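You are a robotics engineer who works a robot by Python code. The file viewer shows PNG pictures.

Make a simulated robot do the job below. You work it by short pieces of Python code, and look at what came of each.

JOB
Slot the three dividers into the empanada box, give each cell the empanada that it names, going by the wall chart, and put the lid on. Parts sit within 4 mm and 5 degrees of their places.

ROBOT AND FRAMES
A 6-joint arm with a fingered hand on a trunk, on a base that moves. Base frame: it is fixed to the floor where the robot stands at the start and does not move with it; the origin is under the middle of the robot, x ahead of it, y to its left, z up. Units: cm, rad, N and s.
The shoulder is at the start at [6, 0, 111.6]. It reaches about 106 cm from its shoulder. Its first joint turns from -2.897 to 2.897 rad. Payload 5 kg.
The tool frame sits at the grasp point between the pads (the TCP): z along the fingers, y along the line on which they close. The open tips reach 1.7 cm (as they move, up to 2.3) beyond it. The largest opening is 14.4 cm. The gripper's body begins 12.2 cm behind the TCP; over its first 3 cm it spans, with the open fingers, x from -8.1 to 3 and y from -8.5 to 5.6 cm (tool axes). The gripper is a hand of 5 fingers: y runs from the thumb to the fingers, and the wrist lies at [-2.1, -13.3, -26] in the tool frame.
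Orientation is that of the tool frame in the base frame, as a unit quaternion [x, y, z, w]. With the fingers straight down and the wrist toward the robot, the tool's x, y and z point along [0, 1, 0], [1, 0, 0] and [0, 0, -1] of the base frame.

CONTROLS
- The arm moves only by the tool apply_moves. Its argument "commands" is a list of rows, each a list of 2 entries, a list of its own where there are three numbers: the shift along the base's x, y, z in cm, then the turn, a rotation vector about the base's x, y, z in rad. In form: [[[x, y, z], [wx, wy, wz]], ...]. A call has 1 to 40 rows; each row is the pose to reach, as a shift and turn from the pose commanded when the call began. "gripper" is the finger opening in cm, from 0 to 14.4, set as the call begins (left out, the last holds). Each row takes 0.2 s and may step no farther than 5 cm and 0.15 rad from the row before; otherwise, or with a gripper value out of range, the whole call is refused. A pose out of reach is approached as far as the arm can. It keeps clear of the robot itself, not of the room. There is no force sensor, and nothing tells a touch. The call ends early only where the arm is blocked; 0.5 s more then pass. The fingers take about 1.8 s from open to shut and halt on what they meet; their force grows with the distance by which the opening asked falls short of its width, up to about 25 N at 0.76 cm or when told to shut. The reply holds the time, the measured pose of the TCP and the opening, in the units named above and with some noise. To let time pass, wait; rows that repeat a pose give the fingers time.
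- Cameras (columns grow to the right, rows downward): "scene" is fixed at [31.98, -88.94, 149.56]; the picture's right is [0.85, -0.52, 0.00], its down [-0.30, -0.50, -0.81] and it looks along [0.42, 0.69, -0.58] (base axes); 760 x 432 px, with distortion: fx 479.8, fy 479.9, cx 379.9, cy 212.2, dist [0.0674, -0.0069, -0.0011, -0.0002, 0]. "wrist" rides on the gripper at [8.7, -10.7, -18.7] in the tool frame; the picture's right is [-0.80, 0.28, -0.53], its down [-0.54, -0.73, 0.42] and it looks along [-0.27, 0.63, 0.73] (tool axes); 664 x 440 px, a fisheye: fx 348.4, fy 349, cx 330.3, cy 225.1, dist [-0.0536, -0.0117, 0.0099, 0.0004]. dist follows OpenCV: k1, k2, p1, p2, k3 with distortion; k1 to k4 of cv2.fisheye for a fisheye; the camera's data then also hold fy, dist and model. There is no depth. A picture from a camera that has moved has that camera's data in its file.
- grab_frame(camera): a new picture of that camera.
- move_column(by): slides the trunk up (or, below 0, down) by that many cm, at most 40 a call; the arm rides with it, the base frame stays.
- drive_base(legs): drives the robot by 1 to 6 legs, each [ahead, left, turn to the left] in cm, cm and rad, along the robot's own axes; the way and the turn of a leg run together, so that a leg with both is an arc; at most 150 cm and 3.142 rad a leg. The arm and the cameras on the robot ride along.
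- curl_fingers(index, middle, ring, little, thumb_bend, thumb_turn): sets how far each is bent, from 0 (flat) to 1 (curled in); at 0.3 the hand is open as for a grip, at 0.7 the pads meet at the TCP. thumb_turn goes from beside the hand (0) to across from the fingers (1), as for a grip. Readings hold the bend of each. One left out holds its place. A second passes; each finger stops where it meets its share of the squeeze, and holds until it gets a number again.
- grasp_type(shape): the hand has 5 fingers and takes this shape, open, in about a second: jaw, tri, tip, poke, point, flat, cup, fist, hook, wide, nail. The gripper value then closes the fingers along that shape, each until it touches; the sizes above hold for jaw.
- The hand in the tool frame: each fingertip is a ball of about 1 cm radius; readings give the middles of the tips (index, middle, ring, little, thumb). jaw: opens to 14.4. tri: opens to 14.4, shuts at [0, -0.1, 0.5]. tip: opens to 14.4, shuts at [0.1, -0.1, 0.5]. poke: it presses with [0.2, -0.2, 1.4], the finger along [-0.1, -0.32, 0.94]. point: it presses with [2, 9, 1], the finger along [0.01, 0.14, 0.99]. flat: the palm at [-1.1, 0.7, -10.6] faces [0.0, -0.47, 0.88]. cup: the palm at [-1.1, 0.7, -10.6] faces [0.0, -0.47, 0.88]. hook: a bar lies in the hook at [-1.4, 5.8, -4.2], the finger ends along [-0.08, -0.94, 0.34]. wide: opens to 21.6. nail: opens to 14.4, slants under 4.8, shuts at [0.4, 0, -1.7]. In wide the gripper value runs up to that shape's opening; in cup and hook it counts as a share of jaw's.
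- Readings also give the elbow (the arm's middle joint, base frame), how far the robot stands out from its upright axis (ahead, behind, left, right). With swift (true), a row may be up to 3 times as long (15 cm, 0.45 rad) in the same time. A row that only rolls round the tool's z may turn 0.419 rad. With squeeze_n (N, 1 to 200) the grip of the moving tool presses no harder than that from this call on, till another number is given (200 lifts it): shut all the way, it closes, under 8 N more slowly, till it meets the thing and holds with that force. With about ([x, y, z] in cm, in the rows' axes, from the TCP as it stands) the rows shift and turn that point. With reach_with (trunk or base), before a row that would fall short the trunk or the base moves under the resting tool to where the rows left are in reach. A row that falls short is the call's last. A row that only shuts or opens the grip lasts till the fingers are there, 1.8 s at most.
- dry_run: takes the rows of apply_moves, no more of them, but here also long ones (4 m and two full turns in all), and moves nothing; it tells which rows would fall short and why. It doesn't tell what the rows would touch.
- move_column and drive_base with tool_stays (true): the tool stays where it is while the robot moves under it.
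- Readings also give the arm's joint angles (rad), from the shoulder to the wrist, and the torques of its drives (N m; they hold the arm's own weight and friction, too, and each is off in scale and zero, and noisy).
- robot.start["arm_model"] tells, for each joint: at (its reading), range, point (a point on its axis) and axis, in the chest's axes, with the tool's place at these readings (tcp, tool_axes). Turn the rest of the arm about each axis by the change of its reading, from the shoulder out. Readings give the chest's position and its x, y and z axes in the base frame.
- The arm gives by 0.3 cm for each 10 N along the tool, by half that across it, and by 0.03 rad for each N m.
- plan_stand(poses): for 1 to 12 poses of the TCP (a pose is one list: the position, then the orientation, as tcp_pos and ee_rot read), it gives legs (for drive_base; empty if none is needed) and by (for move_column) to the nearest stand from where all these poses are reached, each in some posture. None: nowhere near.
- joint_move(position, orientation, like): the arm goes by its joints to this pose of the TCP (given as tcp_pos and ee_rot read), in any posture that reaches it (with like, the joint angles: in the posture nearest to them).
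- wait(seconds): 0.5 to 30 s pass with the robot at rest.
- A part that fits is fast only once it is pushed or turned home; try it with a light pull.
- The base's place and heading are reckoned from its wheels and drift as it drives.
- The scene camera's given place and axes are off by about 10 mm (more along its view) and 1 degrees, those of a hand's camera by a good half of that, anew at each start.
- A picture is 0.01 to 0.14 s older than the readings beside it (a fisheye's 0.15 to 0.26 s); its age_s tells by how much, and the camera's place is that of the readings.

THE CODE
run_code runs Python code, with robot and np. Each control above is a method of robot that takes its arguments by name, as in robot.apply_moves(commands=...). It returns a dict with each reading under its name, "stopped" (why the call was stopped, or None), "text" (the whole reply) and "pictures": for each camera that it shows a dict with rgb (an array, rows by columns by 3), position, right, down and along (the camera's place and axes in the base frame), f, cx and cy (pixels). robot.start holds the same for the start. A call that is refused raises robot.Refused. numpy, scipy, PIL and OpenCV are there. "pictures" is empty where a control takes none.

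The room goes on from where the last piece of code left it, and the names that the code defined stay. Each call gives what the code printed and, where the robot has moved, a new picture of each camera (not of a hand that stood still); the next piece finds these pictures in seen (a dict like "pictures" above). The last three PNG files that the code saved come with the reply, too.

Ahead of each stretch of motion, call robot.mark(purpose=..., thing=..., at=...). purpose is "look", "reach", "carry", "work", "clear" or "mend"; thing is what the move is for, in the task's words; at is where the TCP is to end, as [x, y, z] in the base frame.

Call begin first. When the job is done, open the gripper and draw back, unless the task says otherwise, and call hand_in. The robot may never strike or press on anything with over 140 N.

Request:
begin()

```text
The code runs in /workdir/runs/start0.
time_s: 0.0
tcp_pos: [34.23, -34.49, 118.07]
ee_rot: [0.707, 0.707, -0.001, 0.0]
gripper_width: 14.36
shape: jaw
bend: [0.3, 0.3, 0.3, 0.3, 0.3, 0.97]
fingertips: [[0.9, 8.17, 0.51], [-1.59, 8.22, 0.59], [-3.91, 8.31, 0.02], [-6.14, 8.02, -2.6], [0.03, -8.35, 0.31]]
joint angles: [1.18, -0.154, 0.0, 1.894, 0.232, 1.422, -1.763]
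joint torques: [0.65, -16.53, -1.74, -16.49, 2.3, 0.39, 0.03]
elbow: [5.66, 1.38, 147.29]
trunk travel left (down, up): [-52.5, 6.5]
robot x, y, heading: [-0.36, 0.06, 0.002]
stands out: [45.2, 31.9, 31.9, 43.4]
chest position: [-0.05, 0.04, 111.67]
chest axes: [[1.0, 0.0, -0.0001], [0.0, 1.0, 0.0004], [0.0001, -0.0004, 1.0]]
at 0 s; pictures: scene, wrist
```

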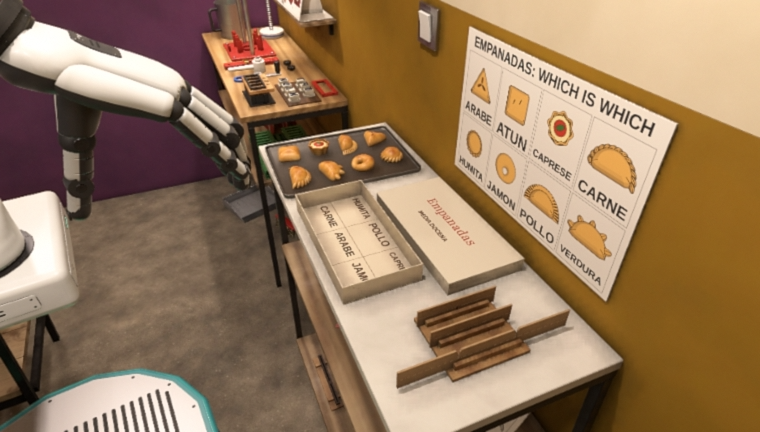

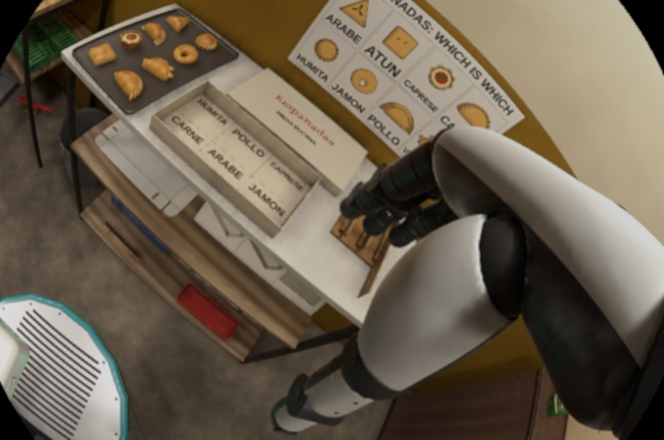

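```python
import cv2, json
from PIL import Image
S=robot.start
print(S.keys())
for k,v in S.items():
    if k not in('pictures','text'): print(k,v)
for c,p in S['pictures'].items():
    print(c,{k:v for k,v in p.items() if k!='rgb'})
def crop(p,x0,y0,x1,y1,s,name):
    im=p['rgb'][y0:y1,x0:x1]
    im=cv2.resize(im,None,fx=s,fy=s,interpolation=cv2.INTER_CUBIC)
    Image.fromarray(im).save(name)
P0=S['pictures']
crop(P0['scene'],250,110,450,220,6,'a.png')
crop(P0['scene'],380,260,600,410,5,'b.png')
crop(P0['scene'],280,160,540,320,5,'c.png')
```

```text
dict_keys(['stopped', 'text', 'time_s', 'tcp_pos', 'ee_rot', 'gripper_width', 'shape', 'bend', 'fingertips', 'joint angles', 'joint torques', 'elbow', 'trunk travel left (down, up)', 'robot x, y, heading', 'stands out', 'chest position', 'chest axes', 'pictures', 'arm_model'])
stopped None
time_s 0.0
tcp_pos [34.23, -34.49, 118.07]
ee_rot [0.707, 0.707, -0.001, 0.0]
gripper_width 14.36
shape jaw
bend [0.3, 0.3, 0.3, 0.3, 0.3, 0.97]
fingertips [[0.9, 8.17, 0.51], [-1.59, 8.22, 0.59], [-3.91, 8.31, 0.02], [-6.14, 8.02, -2.6], [0.03, -8.35, 0.31]]
joint angles [1.18, -0.154, 0.0, 1.894, 0.232, 1.422, -1.763]
joint torques [0.65, -16.53, -1.74, -16.49, 2.3, 0.39, 0.03]
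elbow [5.66, 1.38, 147.29]
trunk travel left (down, up) [-52.5, 6.5]
robot x, y, heading [-0.36, 0.06, 0.002]
stands out [45.2, 31.9, 31.9, 43.4]
chest position [-0.05, 0.04, 111.67]
chest axes [[1.0, 0.0, -0.0001], [0.0, 1.0, 0.0004], [0.0001, -0.0004, 1.0]]
arm_model {'at': [1.17932, -0.15341, 0.0, 1.89368, 0.23213, 1.42192, -1.76243], 'range': [[-2.86234, 2.86234], [-1.46608, 2.05949], [0.0, 0.0], [0.03491, 2.56563], [-2.86234, 2.86234], [-2.86234, 2.86234], [-3.00197, 3.00197]], 'point': [[5.99, 0.04, -17.14], [5.99, 0.04, 0.02], [5.37, 1.55, 10.51], [5.4, 1.48, 35.58], [10.59, -11.09, 37.23], [21.08, -36.51, 32.54], [25.29, -36.52, 26.95]], 'axis': [[0.0001, -0.0004, -1.0], [0.9244, 0.3815, -0.0001], [0.0, 0.0, 0.0], [0.9244, 0.3815, -0.0001], [0.3761, -0.9112, -0.1682], [0.9798, -0.1652, 0.1122], [0.6018, -0.0008, -0.7986]], 'slides': [False, False, False, False, False, False, False], 'tcp': [34.41, -34.41, 6.52], 'tool_axes': [[0.0004, 1.0, -0.0006], [1.0, -0.0004, 0.0], [0.0, -0.0006, -1.0]]}
scene {'position': array([ 31.98, -88.94, 149.56]), 'right': array([ 0.8526, -0.5226,  0.    ]), 'down': array([-0.3049, -0.4973, -0.8122]), 'along': array([ 0.4245,  0.6925, -0.5833]), 'f': 479.8, 'cx': 379.9, 'cy': 212.2, 'fy': 479.9, 'dist': array([ 0.0674, -0.0069, -0.0011, -0.0002,  0.    ]), 'model': 'radial', 'age_s': 0.083}
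wrist {'position': array([ 23.76, -25.66, 136.72]), 'right': array([ 0.2837, -0.796 ,  0.5346]), 'down': array([-0.7247, -0.5431, -0.4241]), 'along': array([ 0.628 , -0.2671, -0.731 ]), 'f': 348.4, 'cx': 330.3, 'cy': 225.1, 'fy': 349.0, 'dist': array([-0.0536, -0.0117,  0.0099,  0.0004]), 'model': 'fisheye', 'age_s': 0.186}
at 0 s; pictures: a.png, b.png, c.png
```

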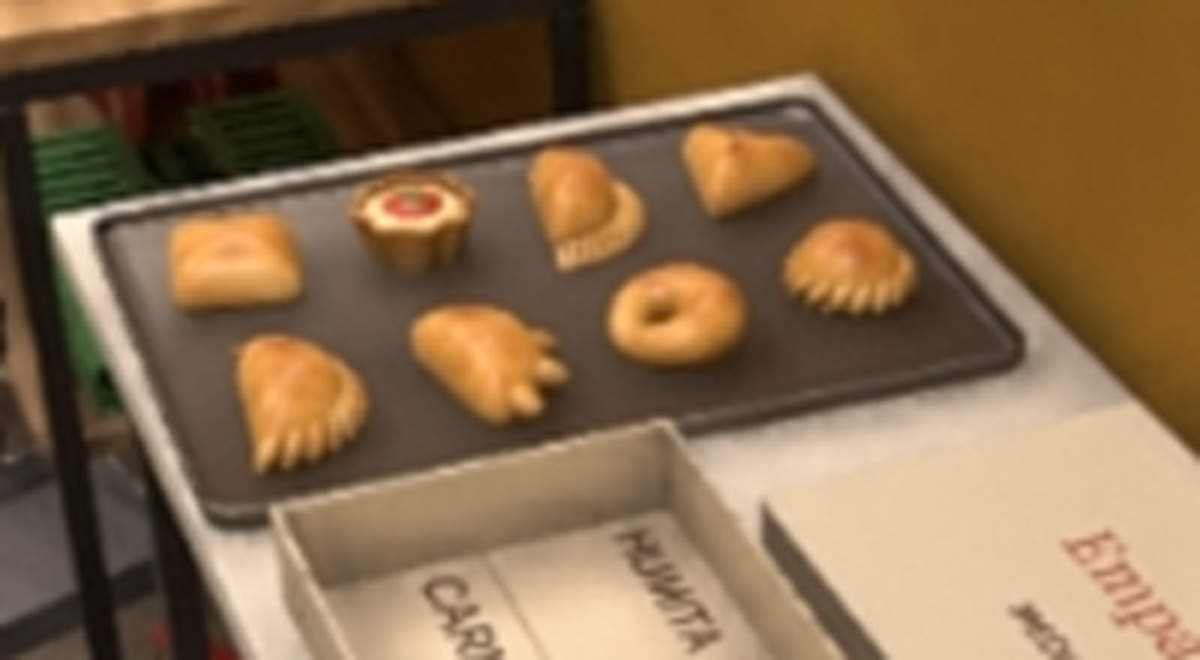

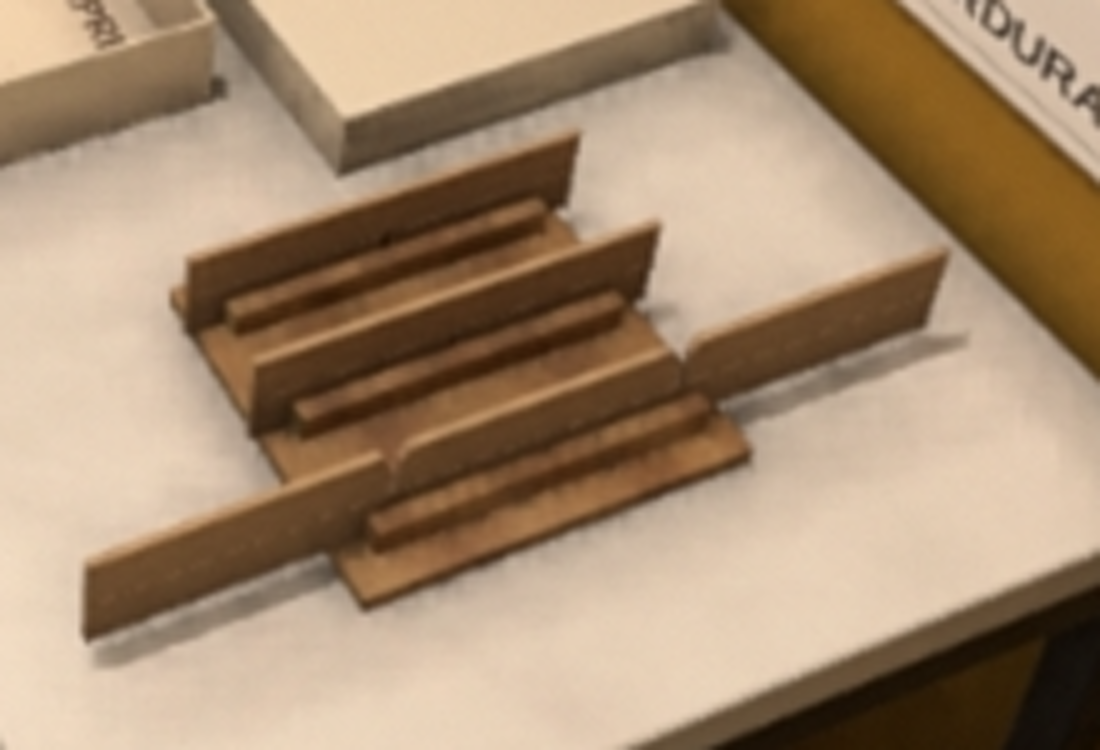

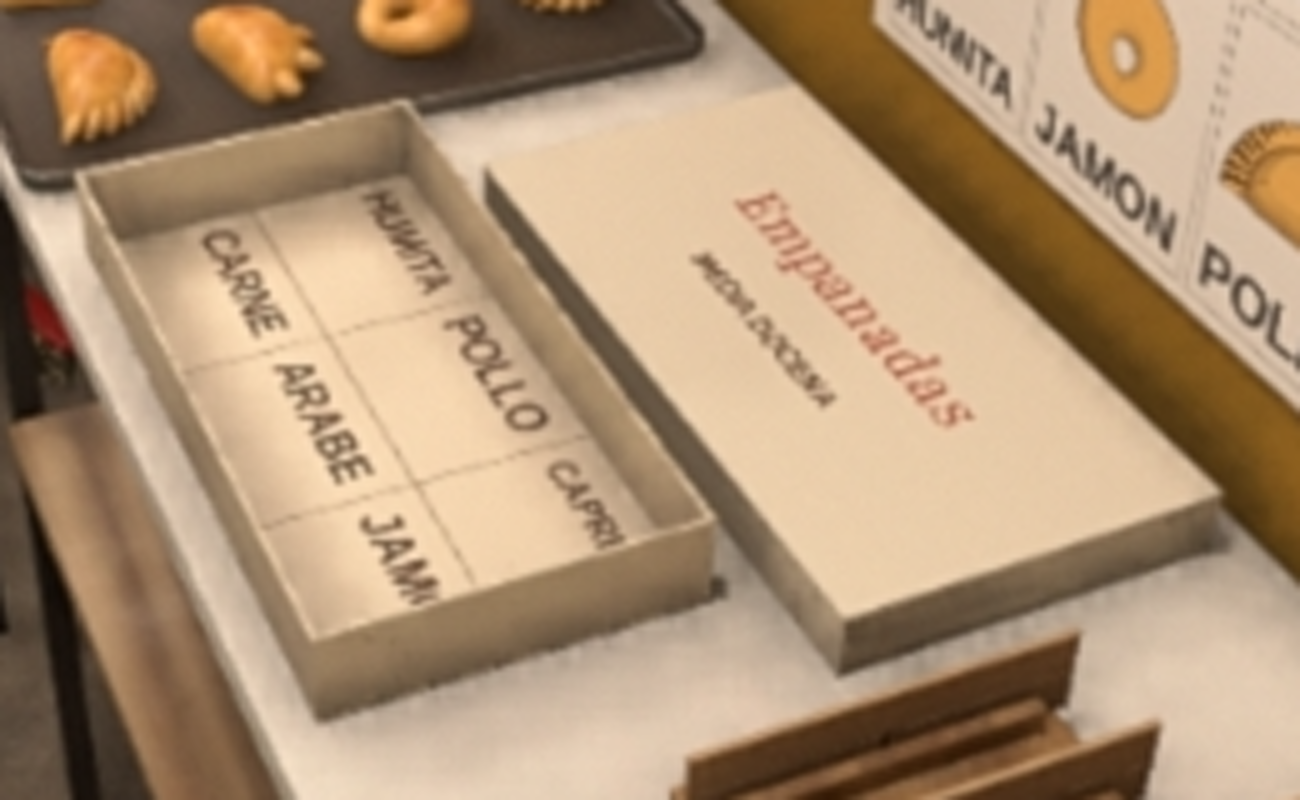

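```python
crop(P0['scene'],440,20,690,310,4,'a.png')
crop(P0['wrist'],50,0,400,270,4,'b.png')
crop(P0['wrist'],280,0,540,320,4,'c.png')
print(S['text'])
```

```text
time_s: 0.0
tcp_pos: [34.23, -34.49, 118.07]
ee_rot: [0.707, 0.707, -0.001, 0.0]
gripper_width: 14.36
shape: jaw
bend: [0.3, 0.3, 0.3, 0.3, 0.3, 0.97]
fingertips: [[0.9, 8.17, 0.51], [-1.59, 8.22, 0.59], [-3.91, 8.31, 0.02], [-6.14, 8.02, -2.6], [0.03, -8.35, 0.31]]
joint angles: [1.18, -0.154, 0.0, 1.894, 0.232, 1.422, -1.763]
joint torques: [0.65, -16.53, -1.74, -16.49, 2.3, 0.39, 0.03]
elbow: [5.66, 1.38, 147.29]
trunk travel left (down, up): [-52.5, 6.5]
robot x, y, heading: [-0.36, 0.06, 0.002]
stands out: [45.2, 31.9, 31.9, 43.4]
chest position: [-0.05, 0.04, 111.67]
chest axes: [[1.0, 0.0, -0.0001], [0.0, 1.0, 0.0004], [0.0001, -0.0004, 1.0]]
at 0 s; pictures: a.png, b.png, c.png
```

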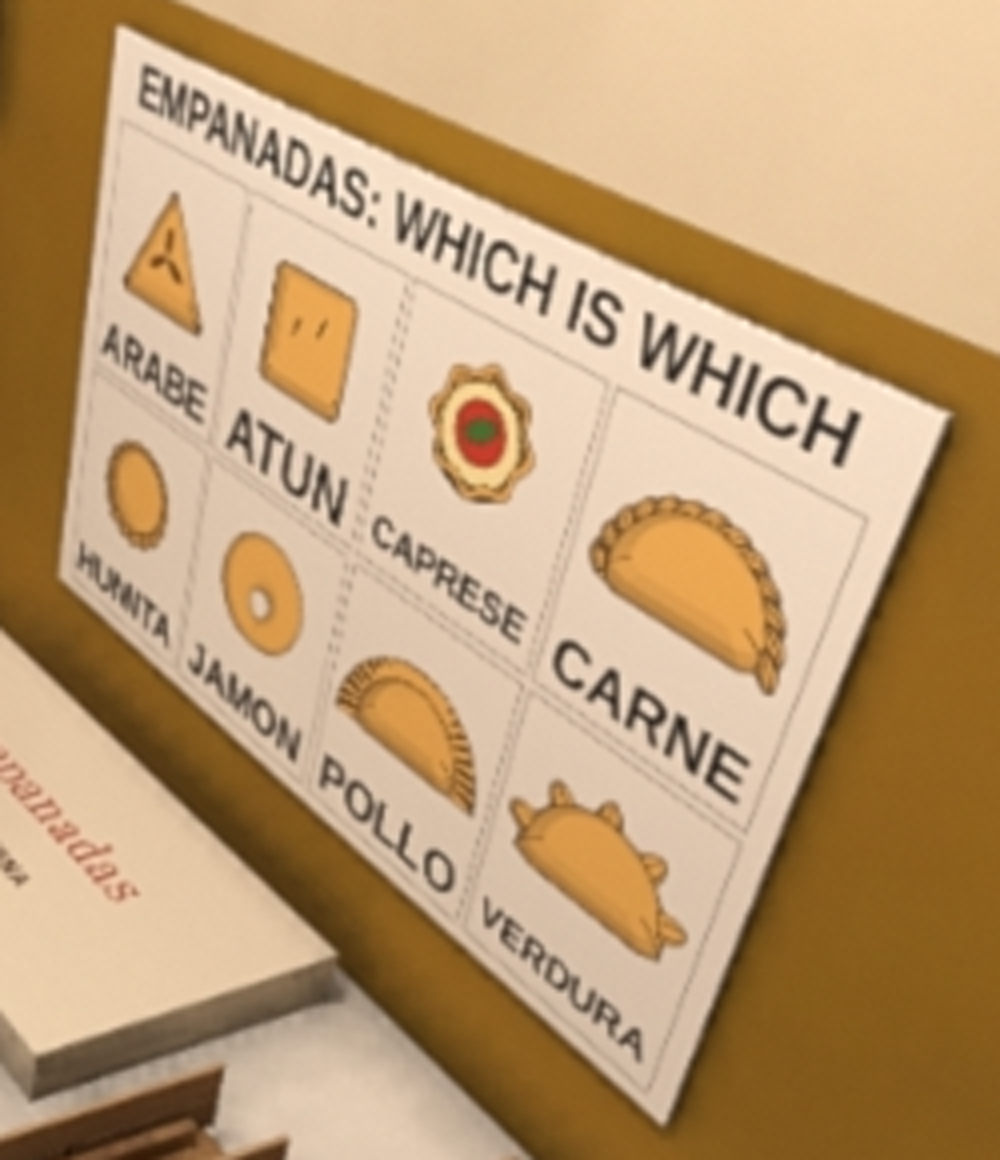

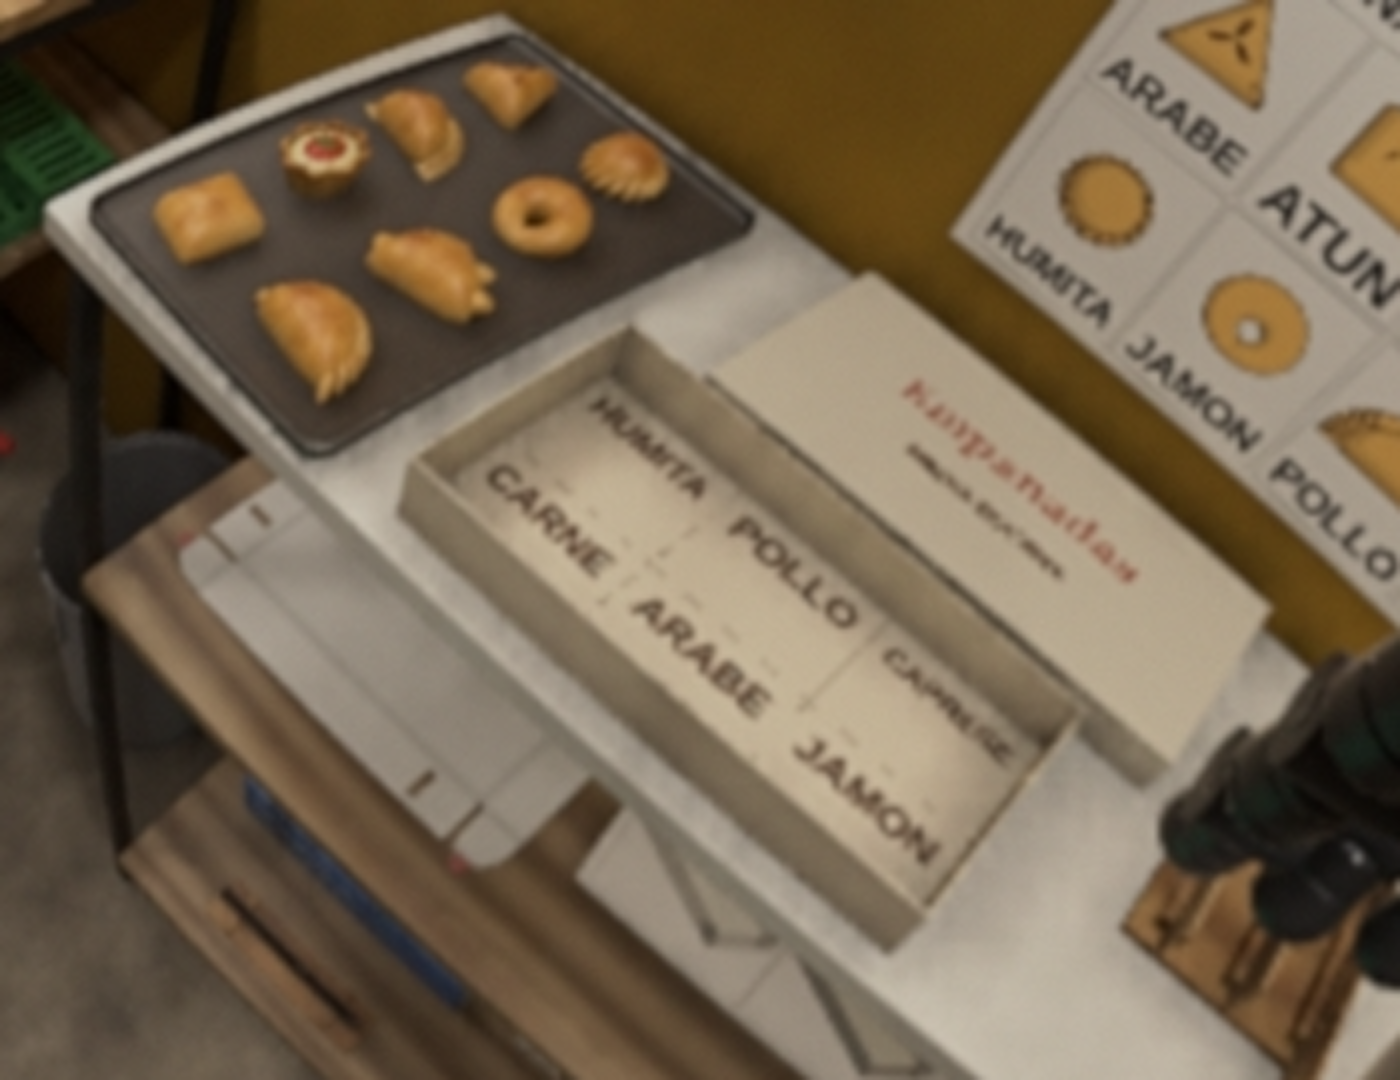

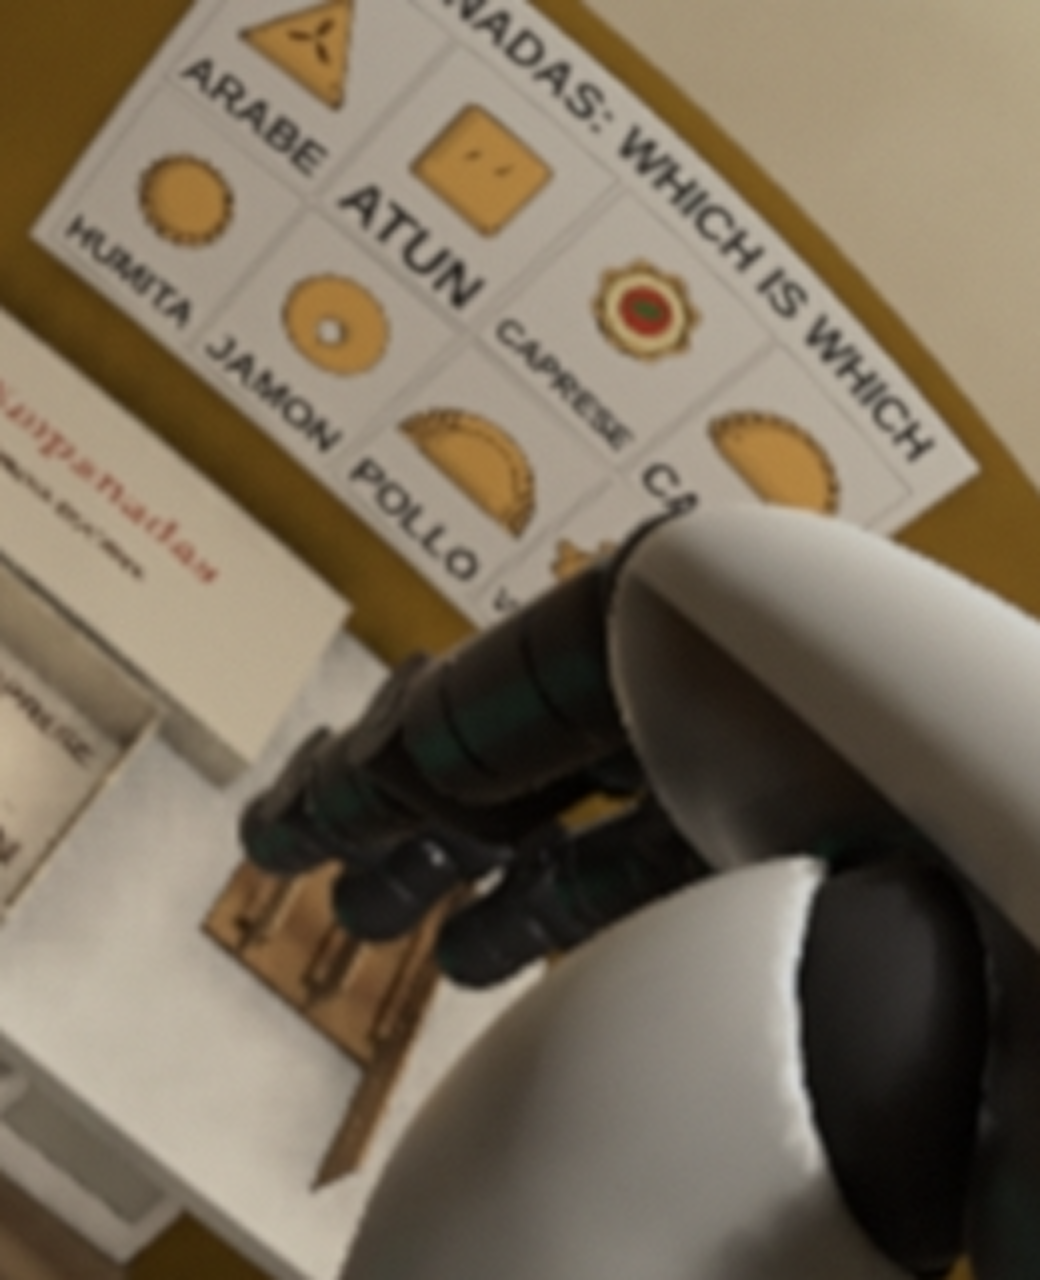

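```python
from scipy.spatial.transform import Rotation as R
from scipy.optimize import least_squares
def camR(p): return np.array([p['right'],p['down'],p['along']])
def Kof(p): return np.array([[p['f'],0,p['cx']],[0,p['fy'],p['cy']],[0,0,1.]])
def proj(p,X):
    X=np.atleast_2d(np.array(X,float)); Xc=(X-p['position'])@camR(p).T
    d=p['dist']
    if p['model']=='fisheye':
        r=np.hypot(Xc[:,0],Xc[:,1]); th=np.arctan2(r,Xc[:,2])
        td=th*(1+d[0]*th**2+d[1]*th**4+d[2]*th**6+d[3]*th**8)
        s=td/np.maximum(r,1e-9); x=Xc[:,0]*s;y=Xc[:,1]*s
    else:
        a=Xc[:,0]/Xc[:,2];b=Xc[:,1]/Xc[:,2];r2=a*a+b*b
        k=1+d[0]*r2+d[1]*r2**2+d[4]*r2**3
        x=a*k+2*d[2]*a*b+d[3]*(r2+2*a*a); y=b*k+d[2]*(r2+2*b*b)+2*d[3]*a*b
    return np.stack([x*p['f']+p['cx'],y*p['fy']+p['cy']],1)
def ray(p,uv):
    uv=np.atleast_2d(np.array(uv,float)); d=p['dist']
    if p['model']=='fisheye':
        x=(uv[:,0]-p['cx'])/p['f'];y=(uv[:,1]-p['cy'])/p['fy'];td=np.hypot(x,y);th=td.copy()
        for i in range(20):
            f=th*(1+d[0]*th**2+d[1]*th**4+d[2]*th**6+d[3]*th**8)-td
            g=1+3*d[0]*th**2+5*d[1]*th**4+7*d[2]*th**6+9*d[3]*th**8
            th-=f/g
        s=np.sin(th)/np.maximum(td,1e-9); v=np.stack([x*s,y*s,np.cos(th)],1)
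    else:
        n=cv2.undistortPoints(uv.reshape(-1,1,2),Kof(p),np.array(d)).reshape(-1,2)
        v=np.c_[n,np.ones(len(n))]; v/=np.linalg.norm(v,axis=1)[:,None]
    return v@camR(p)
def onz(p,uv,z):
    v=ray(p,uv); t=(z-p['position'][2])/v[:,2]; return p['position']+v*t[:,None]
def tri(obs):
    A=np.zeros((3,3));b=np.zeros(3)
    for p,uv in obs:
        v=ray(p,uv)[0];M=np.eye(3)-np.outer(v,v);A+=M;b+=M@p['position']
    X=np.linalg.solve(A,b)
    return X,[np.round(proj(p,X)[0]-np.array(uv),1) for p,uv in obs]
def avg(cam,n=8):
    ps=[]
    for i in range(n):
        r=robot.grab_frame(camera=cam); ps.append(r['pictures'][cam])
    p=dict(ps[-1]); p['rgb']=np.mean([q['rgb'].astype(float) for q in ps],0).round().astype(np.uint8)
    for k in('position','right','down','along'): p[k]=np.mean([q[k] for q in ps],0)
    p['tcp']=r.get('tcp_pos');p['rot']=r.get('ee_rot')
    return p
np.set_printoptions(precision=2,suppress=True,linewidth=150)
r=robot.grab_frame(camera='scene'); print(r.keys(), r['text'])
S0=avg('scene',12);W0=avg('wrist',12)
def gcrop(p,x0,y0,x1,y1,s,name,step=10,pts=None,gain=1.0,lines=None):
    im=p['rgb'][y0:y1,x0:x1]
    im=np.clip(im.astype(float)*gain,0,255).astype(np.uint8)
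    im=cv2.resize(im,None,fx=s,fy=s,interpolation=cv2.INTER_CUBIC).copy()
    f=lambda u,v:(int(round((u-x0+.5)*s-.5)),int(round((v-y0+.5)*s-.5)))
    if step:
      for u in range((x0//step+1)*step,x1,step):
        X=f(u,0)[0]; cv2.line(im,(X,0),(X,8),(0,255,255),1); cv2.putText(im,str(u),(X-12,20),0,0.38,(0,255,255),1)
      for v in range((y0//step+1)*step,y1,step):
        Y=f(0,v)[1]; cv2.line(im,(0,Y),(8,Y),(0,255,255),1); cv2.putText(im,str(v),(10,Y+4),0,0.38,(0,255,255),1)
    if pts is not None:
        for u,v in pts: cv2.circle(im,f(u,v),3,(255,0,0),-1)
    if lines is not None:
        for L in lines:
            cv2.polylines(im,[np.array([f(u,v) for u,v in L],np.int32)],False,(0,255,0),1,cv2.LINE_AA)
    Image.fromarray(im).save(name)
def cp(x0,y0,s,X,Y): return np.array([(X+.5)/s-.5+x0,(Y+.5)/s-.5+y0])
gcrop(S0,280,160,540,320,5,'a.png');gcrop(W0,50,0,400,270,4,'b.png',gain=1.2);gcrop(S0,380,260,630,432,5,'c.png')
```

```text
dict_keys(['stopped', 'text', 'taken', 'pictures']) taken
at 0 s; pictures: a.png, b.png, c.png
```

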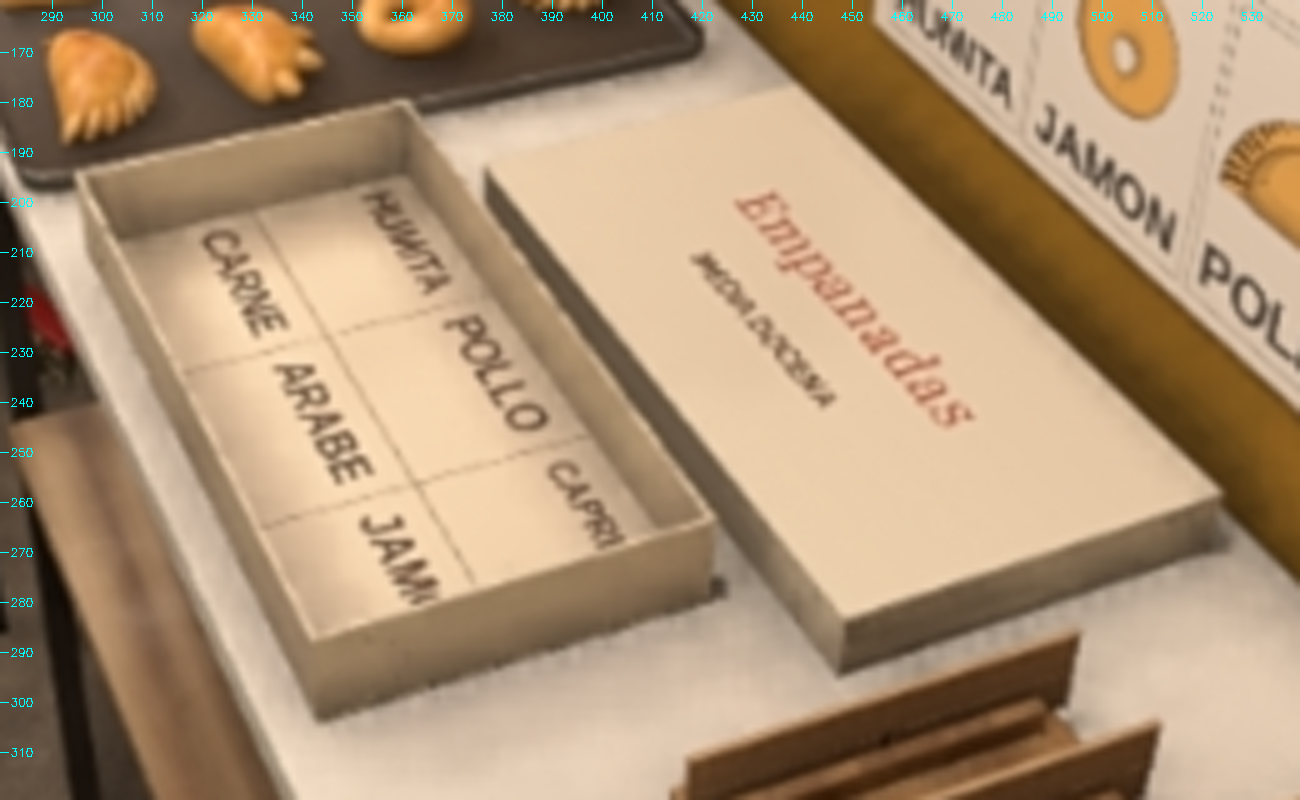

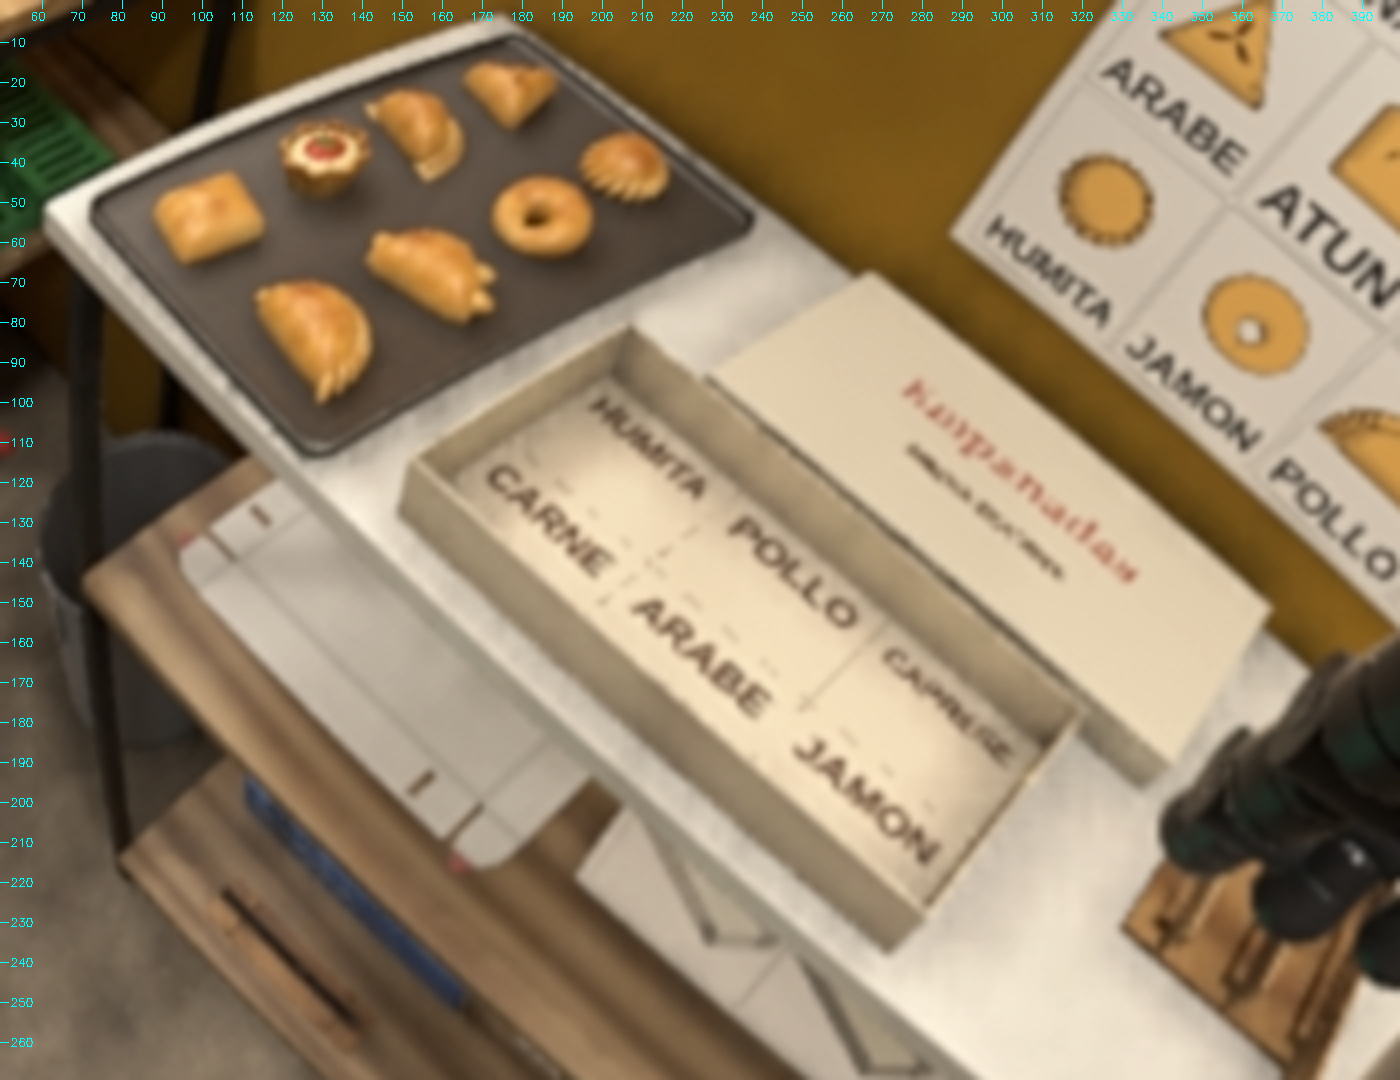

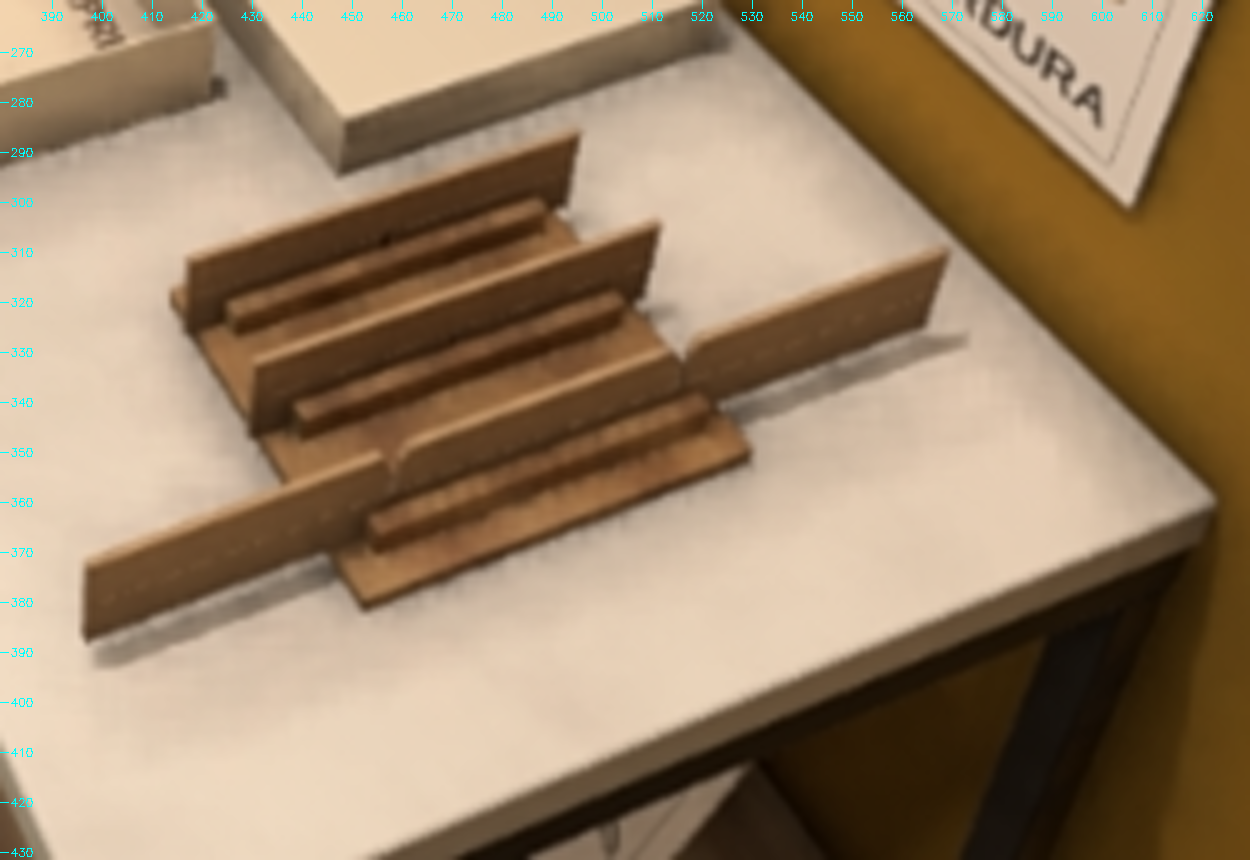

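```python
sa=lambda X,Y:cp(280,160,5,X,Y); wb=lambda X,Y:cp(50,0,4,X,Y); sc=lambda X,Y:cp(380,260,5,X,Y); st=lambda X,Y:cp(250,110,6,X,Y)
wc=lambda X,Y:cp(280,0,4,X,Y); sch=lambda X,Y:cp(440,20,4,X,Y)
corr={'bNL':(sa(78,176),wb(414,462)),'bFL':(sa(408,101),wb(633,326)),'bFR':(sa(712,518),wb(1080,708)),'bNR':(sa(316,643),wb(925,913)),
'bNRb':(sa(320,720),wb(890,952)),'lNL':(sa(486,169),wb(708,376)),'lFL':(sa(797,86),wb(871,270)),'lFR':(sa(1222,494),wb(1273,609)),'lNR':(sa(846,621),wb(1170,765)),'lNRb':(sa(841,674),wb(1145,789)),
'tNL':(st(52,217),wb(47,208)),'tFL':(st(812,72),wb(503,14)),'rack':(sc(172,298),wb(1122,928)),'chartBL':(sch(59,578),wc(30,236)),'chartTR':(sch(951,413),wc(980,467)),
'longNb':(sc(86,641),wc(314,1192)),'cap':(st(411,203),wb(321,149)),'jam':(st(660,310),wb(537,214)),'cross2':(sa(417,484),wb(806,706)),'cross1':(sa(330,334),wb(655,558))}
for k,(a,b) in corr.items():
    X,e=tri([(S0,a),(W0,b)]);print(k,X,e)
```

```text
bNL [61.71 -4.46 90.84] [array([-1.1,  1.9]), array([ 1.1, -2.6])]
bFL [77.17 -6.6  90.77] [array([-0.8,  2.1]), array([ 1. , -2.3])]
bFR [ 72.75 -36.83  90.45] [array([-0.9,  1.8]), array([ 0.7, -1.8])]
bNR [ 57.5  -34.66  90.24] [array([-1.1,  1.6]), array([ 0.7, -1.9])]
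bNRb [ 57.4  -34.75  86.57] [array([-1.3,  1.7]), array([ 0.8, -2. ])]
lNL [ 78.62 -11.23  89.28] [array([-0.6,  1.6]), array([ 0.7, -1.7])]
lFL [ 94.78 -13.17  89.54] [array([-0.4,  1.3]), array([ 0.5, -1.3])]
lFR [ 90.32 -44.98  89.69] [array([-0.8,  1.8]), array([ 0.6, -1.4])]
lNR [ 74.44 -42.69  89.27] [array([-1. ,  1.9]), array([ 0.7, -1.7])]
lNRb [ 74.42 -42.78  86.78] [array([-0.9,  1.7]), array([ 0.6, -1.5])]
tNL [64.78 28.6  86.98] [array([-0.9,  1.9]), array([ 1. , -2.4])]
tFL [102.49  23.42  87.06] [array([-0.4,  1.8]), array([ 0.7, -1.7])]
rack [ 65.83 -44.38  86.73] [array([-1.3,  2.1]), array([ 0.8, -2. ])]
chartBL [ 96.74 -15.88  93.63] [array([-0.5,  1.8]), array([ 0.7, -1.6])]
chartTR [ 89.87 -61.82 123.95] [array([-0.5,  1.8]), array([ 0.4, -0.8])]
longNb [ 55.9  -54.12  87.28] [array([-1.8,  2.4]), array([ 0.8, -2.1])]
cap [77.74 17.6  89.14] [array([-0.6,  1.9]), array([ 0.9, -2.1])]
jam [82.8   4.05 88.89] [array([-0.5,  1.6]), array([ 0.7, -1.7])]
cross2 [ 66.49 -25.71  86.56] [array([-1.4,  2.2]), array([ 1.1, -2.6])]
cross1 [ 68.2  -15.51  86.92] [array([-0.7,  1.3]), array([ 0.6, -1.6])]
at 0 s; pictures: none, as the robot has not moved
```

```python
ZT=86.5
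th0=np.radians(-8.1); U=np.array([np.cos(th0),np.sin(th0),0]);V=np.array([-np.sin(th0),np.cos(th0),0])
def uvz(X): X=np.atleast_2d(X); return np.c_[X@U,X@V,X[:,2]]
for k,(a,b) in corr.items(): print(k,uvz(tri([(S0,a),(W0,b)])[0]))
# dividers: top edge guess z
for z in (90.0,90.5):
  for n,pts in {'long':[(87,565),(947,250),(392,462),(686,348)],'s2':[(256,360),(660,222)],'s1':[(190,260),(578,131)]}.items():
    print(z,n,uvz(onz(S0,[sc(*q) for q in pts],z)).tolist())
print('long bottom',uvz(onz(S0,[sc(86,641),sc(925,326)],87.1)))
print('rack',uvz(onz(S0,[sc(172,298),sc(365,603),sc(751,452)],87.0)))
print('table',uvz(onz(S0,[sc(1216,500),sc(50,855),sc(0,740),sc(365,858),sc(720,0)],86.5)))
for n,q in {'atun':(235,258),'cap':(411,235),'pollo':(585,205),'arabe':(745,168),'carne':(300,400),'verd':(485,360),'jamon':(678,315),'humita':(850,268)}.items():
    X=onz(S0,st(*q),88.2);print(n,X,uvz(X))
AM=S['arm_model'];q0=np.array(AM['at']);AP=np.array(AM['point']);AX=np.array(AM['axis']);RNG=np.array(AM['range'])
def fk(q,full=False):
    Rm=np.eye(3);t=np.zeros(3);pts=[]
    for i in range(7):
        pts.append(Rm@AP[i]+t)
        if i==2: continue
        Ri=R.from_rotvec(AX[i]/np.linalg.norm(AX[i])*(q[i]-q0[i])).as_matrix()
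        t=t+Rm@(AP[i]-Ri@AP[i]);Rm=Rm@Ri
    p=Rm@np.array(AM['tcp'])+t; Rt=Rm@np.array(AM['tool_axes']).T
    return (p,Rt,np.array(pts)) if full else (p,Rt)
def Rtool(psi,tilt=0,roll=0):
    y=np.array([np.cos(psi),np.sin(psi),0]);z=np.array([0,0,-1.]);x=np.cross(y,z)
    return np.c_[x,y,z]@R.from_rotvec([tilt,0,0]).as_matrix()@R.from_rotvec([0,roll,0]).as_matrix()
def ik(p,Rt,qs,chest=(0,0,111.67),head=0):
    Rh=R.from_rotvec([0,0,head]).as_matrix();p=Rh.T@(np.array(p)-np.array(chest));Rt=Rh.T@Rt
    idx=[0,1,3,4,5,6]
    def f(x):
        q=np.zeros(7);q[idx]=x;a,b=fk(q);return np.r_[a-p,30*R.from_matrix(b@Rt.T).as_rotvec()]
    s=least_squares(f,np.clip(np.array(qs)[idx],RNG[idx,0]+1e-3,RNG[idx,1]-1e-3),bounds=(RNG[idx,0],RNG[idx,1]));q=np.zeros(7);q[idx]=s.x;return q,np.linalg.norm(s.fun)
```

```text
bNL [[61.72  4.28 90.84]]
bFL [[77.33  4.34 90.77]]
bFR [[ 77.22 -26.21  90.45]]
bNR [[ 61.81 -26.21  90.24]]
bNRb [[ 61.72 -26.32  86.57]]
lNL [[79.42 -0.04 89.28]]
lFL [[95.69  0.32 89.54]]
lFR [[ 95.75 -31.8   89.69]]
lNR [[ 79.71 -31.77  89.27]]
lNRb [[ 79.7  -31.86  86.78]]
tNL [[60.1  37.44 86.98]]
tFL [[98.16 37.63 87.06]]
rack [[ 71.43 -34.67  86.73]]
chartBL [[98.01 -2.09 93.63]]
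chartTR [[ 97.68 -48.54 123.95]]
longNb [[ 62.97 -45.71  87.28]]
cap [[74.48 28.38 89.14]]
jam [[81.4  15.68 88.89]]
cross2 [[ 69.45 -16.09  86.56]]
cross1 [[69.71 -5.75 86.92]]
90.0 long [[63.61751267179453, -44.89915600007814, 90.0], [94.75338609380022, -44.98347958415718, 90.0], [73.59320814501119, -45.25521996351651, 90.0], [84.39152512388755, -45.0857968091498, 90.0]]
90.0 s2 [[71.68884021047984, -40.21751400426428, 90.0], [86.88955544412059, -40.32631624621801, 90.0]]
90.0 s1 [[71.68652026366851, -35.677066470533376, 90.0], [86.86477314932138, -35.66223195357066, 90.0]]
90.5 long [[63.454443493407275, -45.22359796381109, 90.5], [94.32893449917718, -45.30721366017959, 90.5], [73.34639404156334, -45.57667280734148, 90.5], [84.0540602734713, -45.40867194271929, 90.5]]
90.5 s2 [[71.45801307760395, -40.58125786520855, 90.5], [86.53111988920271, -40.68914672366705, 90.5]]
90.5 s1 [[71.4557126065046, -36.07892691587768, 90.5], [86.5065456391886, -36.064216933140635, 90.5]]
long bottom [[ 63.44 -45.35  87.1 ]
 [ 94.2  -45.49  87.1 ]]
rack [[ 71.73 -34.55  87.  ]
 [ 71.67 -47.41  87.  ]
 [ 85.72 -47.4   87.  ]]
table [[ 98.12 -54.06  86.5 ]
 [ 59.94 -50.53  86.5 ]
 [ 60.02 -46.88  86.5 ]
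 [ 67.81 -53.99  86.5 ]
 [ 98.69 -28.91  86.5 ]]
atun [[70.22 19.45 88.2 ]] [[66.77 29.15 88.2 ]]
cap [[77.74 17.39 88.2 ]] [[74.51 28.17 88.2 ]]
pollo [[85.73 15.88 88.2 ]] [[82.64 27.8  88.2 ]]
arabe [[93.83 15.23 88.2 ]] [[90.74 28.3  88.2 ]]
carne [[67.78  6.97 88.2 ]] [[66.12 16.45 88.2 ]]
verd [[75.63  5.92 88.2 ]] [[74.04 16.51 88.2 ]]
jamon [[84.35  4.99 88.2 ]] [[82.81 16.82 88.2 ]]
humita [[92.84  4.63 88.2 ]] [[91.26 17.66 88.2 ]]
at 0 s; pictures: none, as the robot has not moved
```

```python
def W(u,v,z): return U*u+V*v+np.array([0,0,z])
d=np.radians
poses={'longpick':(W(78.8,-45.3,89.5),-90),'longpickUp':(W(78.8,-45.3,100),-90),'longplace':(W(69.5,-11,89.5),0),'s1':(W(79,-36,89.5),-90),'sp1':(W(69.5,-5.9,89.5),-90),'sp2':(W(69.5,-16,89.5),-90),
'carne':(W(66,16.5,88),0),'carne90':(W(66,16.5,88),-90),'pollo':(W(82.6,28,88),0),'pollo-60':(W(82.6,28,88),-70),'arabe':(W(90.7,28.3,88),0),'arabe-45':(W(90.7,28.3,88),-45),'lid':(W(87.6,-16,88),0),'cellN':(W(65.6,-1,88),0),'cellN90':(W(65.6,-1,88),-90),'cellN3':(W(65.6,-21,88),-90)}
for ch,hd in [((0,0,111.67),0),((12,-8,111.67),0),((15,-10,105),0),((15,-10,111.67),0)]:
    print(ch,hd)
    for k,(p,a) in poses.items():
        q,e=ik(p,Rtool(th0+d(a)),q0,ch,hd); _,_,pts=fk(q,True)
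        print('  ',k,q,round(e,2),'elbow',pts[3]+ch)
```

```text
(0, 0, 111.67) 0
   longpick [ 0.57  1.28  0.    0.46  2.86 -1.35 -1.42] 1.51 elbow [ 35.44 -18.91 118.07]
   longpickUp [ 0.56  1.1   0.    0.56  2.86 -1.4  -1.43] 3.02 elbow [ 34.16 -17.76 124.21]
   longplace [ 0.41  0.48  0.    1.85  0.69  0.28 -1.03] 0.0 elbow [ 24.24  -7.95 141.19]
   s1 [ 0.46  1.16  0.    0.67  2.86 -1.38 -1.27] 0.12 elbow [ 36.42 -15.09 122.28]
   sp1 [ 0.04  0.71  0.    1.48  2.81 -1.36 -0.71] 0.0 elbow [ 32.    -0.86 135.97]
   sp2 [ 0.2   0.7   0.    1.49  2.72 -1.24 -0.86] 0.0 elbow [ 31.36  -5.07 136.14]
   carne [-0.14  0.44  0.    1.98  2.16 -0.22 -1.83] 0.0 elbow [ 24.3    2.63 142.1 ]
   carne90 [-0.32  0.81  0.    1.34 -1.07  1.62  1.79] 0.0 elbow [ 32.86   9.01 133.25]
   pollo [-0.23  0.91  0.    1.17 -0.62  0.58  0.58] 0.0 elbow [ 35.44   7.08 130.41]
   pollo-60 [-0.38  1.19  0.    0.7   2.86 -1.56 -0.75] 4.86 elbow [ 37.81  12.79 121.31]
   arabe [-0.2   1.26  0.    0.53 -0.53  0.89  0.26] 0.0 elbow [ 40.17   6.93 118.89]
   arabe-45 [-0.3   1.44  0.    0.21 -1.05  1.45  0.94] 3.69 elbow [ 39.97  10.63 112.47]
   lid [ 0.41  1.    0.    0.99  0.16  0.63 -0.66] 0.0 elbow [ 35.26 -12.77 127.38]
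   cellN [ 0.23  0.39  0.    2.05  0.74  0.09 -0.85] 0.0 elbow [ 22.67  -3.81 142.9 ]
   cellN90 [-0.05  0.66  0.    1.61  2.81 -1.34 -0.6 ] 0.0 elbow [ 30.65   1.41 137.33]
   cellN3 [ 0.29  0.65  0.    1.63  2.62 -1.11 -0.89] 0.0 elbow [ 29.38  -6.9  137.61]
(12, -8, 111.67) 0
   longpick [ 0.57  0.76  0.    1.39  2.61 -1.01 -1.24] 0.0 elbow [ 40.79 -22.67 134.73]
   longpickUp [ 0.57  0.63  0.    1.32  2.76 -1.18 -1.35] 0.0 elbow [ 38.26 -21.04 137.87]
   longplace [ 0.35  0.18  0.    2.31  1.42  0.14 -1.66] 0.0 elbow [ 27.5  -11.38 145.82]
   s1 [ 0.43  0.68  0.    1.53  2.61 -1.06 -1.06] 0.0 elbow [ 40.89 -18.5  136.82]
   sp1 [-0.12  0.44  0.    1.93 -1.07  1.28  1.91] 0.0 elbow [ 36.43  -5.79 142.06]
   sp2 [ 0.09  0.4   0.    1.98 -1.12  1.15  1.86] 0.0 elbow [ 35.44  -9.45 142.68]
   carne [-0.39  0.24  0.    2.29  1.79 -0.36 -1.18] 0.0 elbow [ 29.18  -3.37 145.17]
   carne90 [-0.52  0.62  0.    1.68 -0.97  1.57  2.02] 0.0 elbow [ 38.54   3.9  138.23]
   pollo [-0.41  0.67  0.    1.59  2.45 -0.52 -1.78] 0.0 elbow [ 40.9    2.12 137.  ]
   pollo-60 [-0.54  0.94  0.    1.14  2.86 -1.51 -0.54] 3.97 elbow [ 44.5    8.01 129.28]
   arabe [-0.35  0.86  0.    1.26  2.69 -0.61 -2.04] 0.0 elbow [ 45.46   2.18 131.93]
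   arabe-45 [-0.46  1.12  0.    0.78 -1.09  1.42  1.22] 0.0 elbow [ 48.11   6.89 123.52]
   lid [ 0.37  0.61  0.    1.69  0.51  0.29 -0.82] 0.0 elbow [ 39.97 -16.43 138.38]
   cellN [ 0.07  0.11  0.    2.46  0.52 -0.1  -0.42] 0.0 elbow [ 25.88  -8.53 146.39]
   cellN90 [-0.24  0.42  0.    2.   -1.04  1.29  2.02] 0.0 elbow [ 35.51  -3.72 142.39]
   cellN3 [ 0.19  0.35  0.    2.11 -1.17  1.02  1.91] 0.0 elbow [ 33.56 -11.   143.56]
(15, -10, 105) 0
   longpick [ 0.57  0.57  0.    1.52  2.66 -1.06 -1.27] 0.0 elbow [ 39.9  -22.13 132.61]
   longpickUp [ 0.57  0.48  0.    1.4  -1.02  1.26  1.07] 0.0 elbow [ 37.54 -20.62 134.68]
   longplace [ 0.32 -0.06  0.    2.38  0.48  0.25 -0.73] 0.0 elbow [ 22.73 -10.52 140.57]
   s1 [ 0.42  0.49  0.    1.64  2.67 -1.13 -1.1 ] 0.0 elbow [ 39.46 -18.24 134.3 ]
   sp1 [-0.17  0.26  0.    1.99 -1.07  1.43  1.81] 0.0 elbow [ 33.79  -7.8  138.17]
   sp2 [ 0.05  0.21  0.    2.05 -1.1   1.28  1.74] 0.0 elbow [ 32.33 -10.49 138.76]
   carne [-0.47  0.04  0.    2.31  2.26 -0.49 -1.54] 0.0 elbow [ 25.77  -7.52 140.21]
   carne90 [-0.58  0.48  0.    1.71 -1.    1.72  1.95] 0.0 elbow [ 37.57   0.94 134.58]
   pollo [-0.47  0.53  0.    1.64 -0.89  0.63  1.  ] 0.0 elbow [ 39.86  -0.44 133.66]
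   pollo-60 [-0.57  0.94  0.    0.93 -1.19  1.86  1.45] 0.0 elbow [ 47.01   6.84 122.58]
   arabe [-0.4   0.71  0.    1.33 -0.76  0.7   0.76] 0.0 elbow [ 45.     0.16 129.28]
   arabe-45 [-0.5   0.97  0.    0.88 -1.11  1.5   1.2 ] 0.0 elbow [ 48.57   5.17 121.7 ]
   lid [ 0.35  0.43  0.    1.79  0.33  0.36 -0.67] 0.0 elbow [ 38.05 -16.24 135.62]
   cellN [ 0.02 -0.14  0.    2.51 -0.56  0.18  0.57] 0.0 elbow [ 19.81  -9.92 140.59]
   cellN90 [-0.29  0.24  0.    2.06 -1.04  1.45  1.92] 0.0 elbow [ 32.78  -6.36 138.41]
   cellN3 [ 0.16  0.14  0.    2.19 -1.12  1.15  1.77] 0.0 elbow [ 29.77 -11.36 139.49]
(15, -10, 111.67) 0
   longpick [ 0.57  0.66  0.    1.55  2.55 -0.96 -1.18] 0.0 elbow [ 41.92 -23.44 137.13]
   longpickUp [ 0.57  0.53  0.    1.49  2.72 -1.13 -1.31] 0.0 elbow [ 38.89 -21.49 140.21]
   longplace [ 0.32  0.1   0.    2.42  1.66  0.13 -1.87] 0.0 elbow [ 28.   -12.28 146.51]
   s1 [ 0.42  0.59  0.    1.68  2.56 -1.02 -1.01] 0.0 elbow [ 41.95 -19.36 138.88]
   sp1 [-0.17  0.38  0.    2.02 -1.06  1.28  1.97] 0.0 elbow [ 37.53  -7.18 143.09]
   sp2 [ 0.05  0.34  0.    2.08 -1.12  1.14  1.91] 0.0 elbow [ 36.37 -10.68 143.78]
   carne [-0.47  0.2   0.    2.34  1.8  -0.41 -1.1 ] 0.0 elbow [ 30.57  -5.1  145.63]
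   carne90 [-0.58  0.58  0.    1.73 -0.95  1.57  2.07] 0.0 elbow [ 40.05   2.57 139.03]
   pollo [-0.47  0.63  0.    1.66  2.38 -0.53 -1.66] 0.0 elbow [ 42.33   0.81 138.07]
   pollo-60 [-0.59  0.9   0.    1.23  2.86 -1.49 -0.48] 4.1 elbow [ 46.01   6.72 130.75]
   arabe [-0.4   0.8   0.    1.36  2.61 -0.59 -1.92] 0.0 elbow [ 46.86   0.95 133.58]
   arabe-45 [-0.5   1.04  0.    0.92 -1.1   1.39  1.31] 0.0 elbow [ 49.53   5.69 126.12]
   lid [ 0.35  0.54  0.    1.82  0.64  0.23 -0.91] 0.0 elbow [ 41.07 -17.36 140.13]
   cellN [ 0.02  0.04  0.    2.55  0.73 -0.13 -0.56] 0.0 elbow [ 26.43 -10.03 146.87]
   cellN90 [-0.29  0.37  0.    2.08 -1.02  1.29  2.08] 0.0 elbow [ 36.76  -5.16 143.24]
   cellN3 [ 0.16  0.28  0.    2.22 -1.18  1.01  1.97] 0.0 elbow [ 34.45 -12.12 144.57]
at 0 s; pictures: none, as the robot has not moved
```

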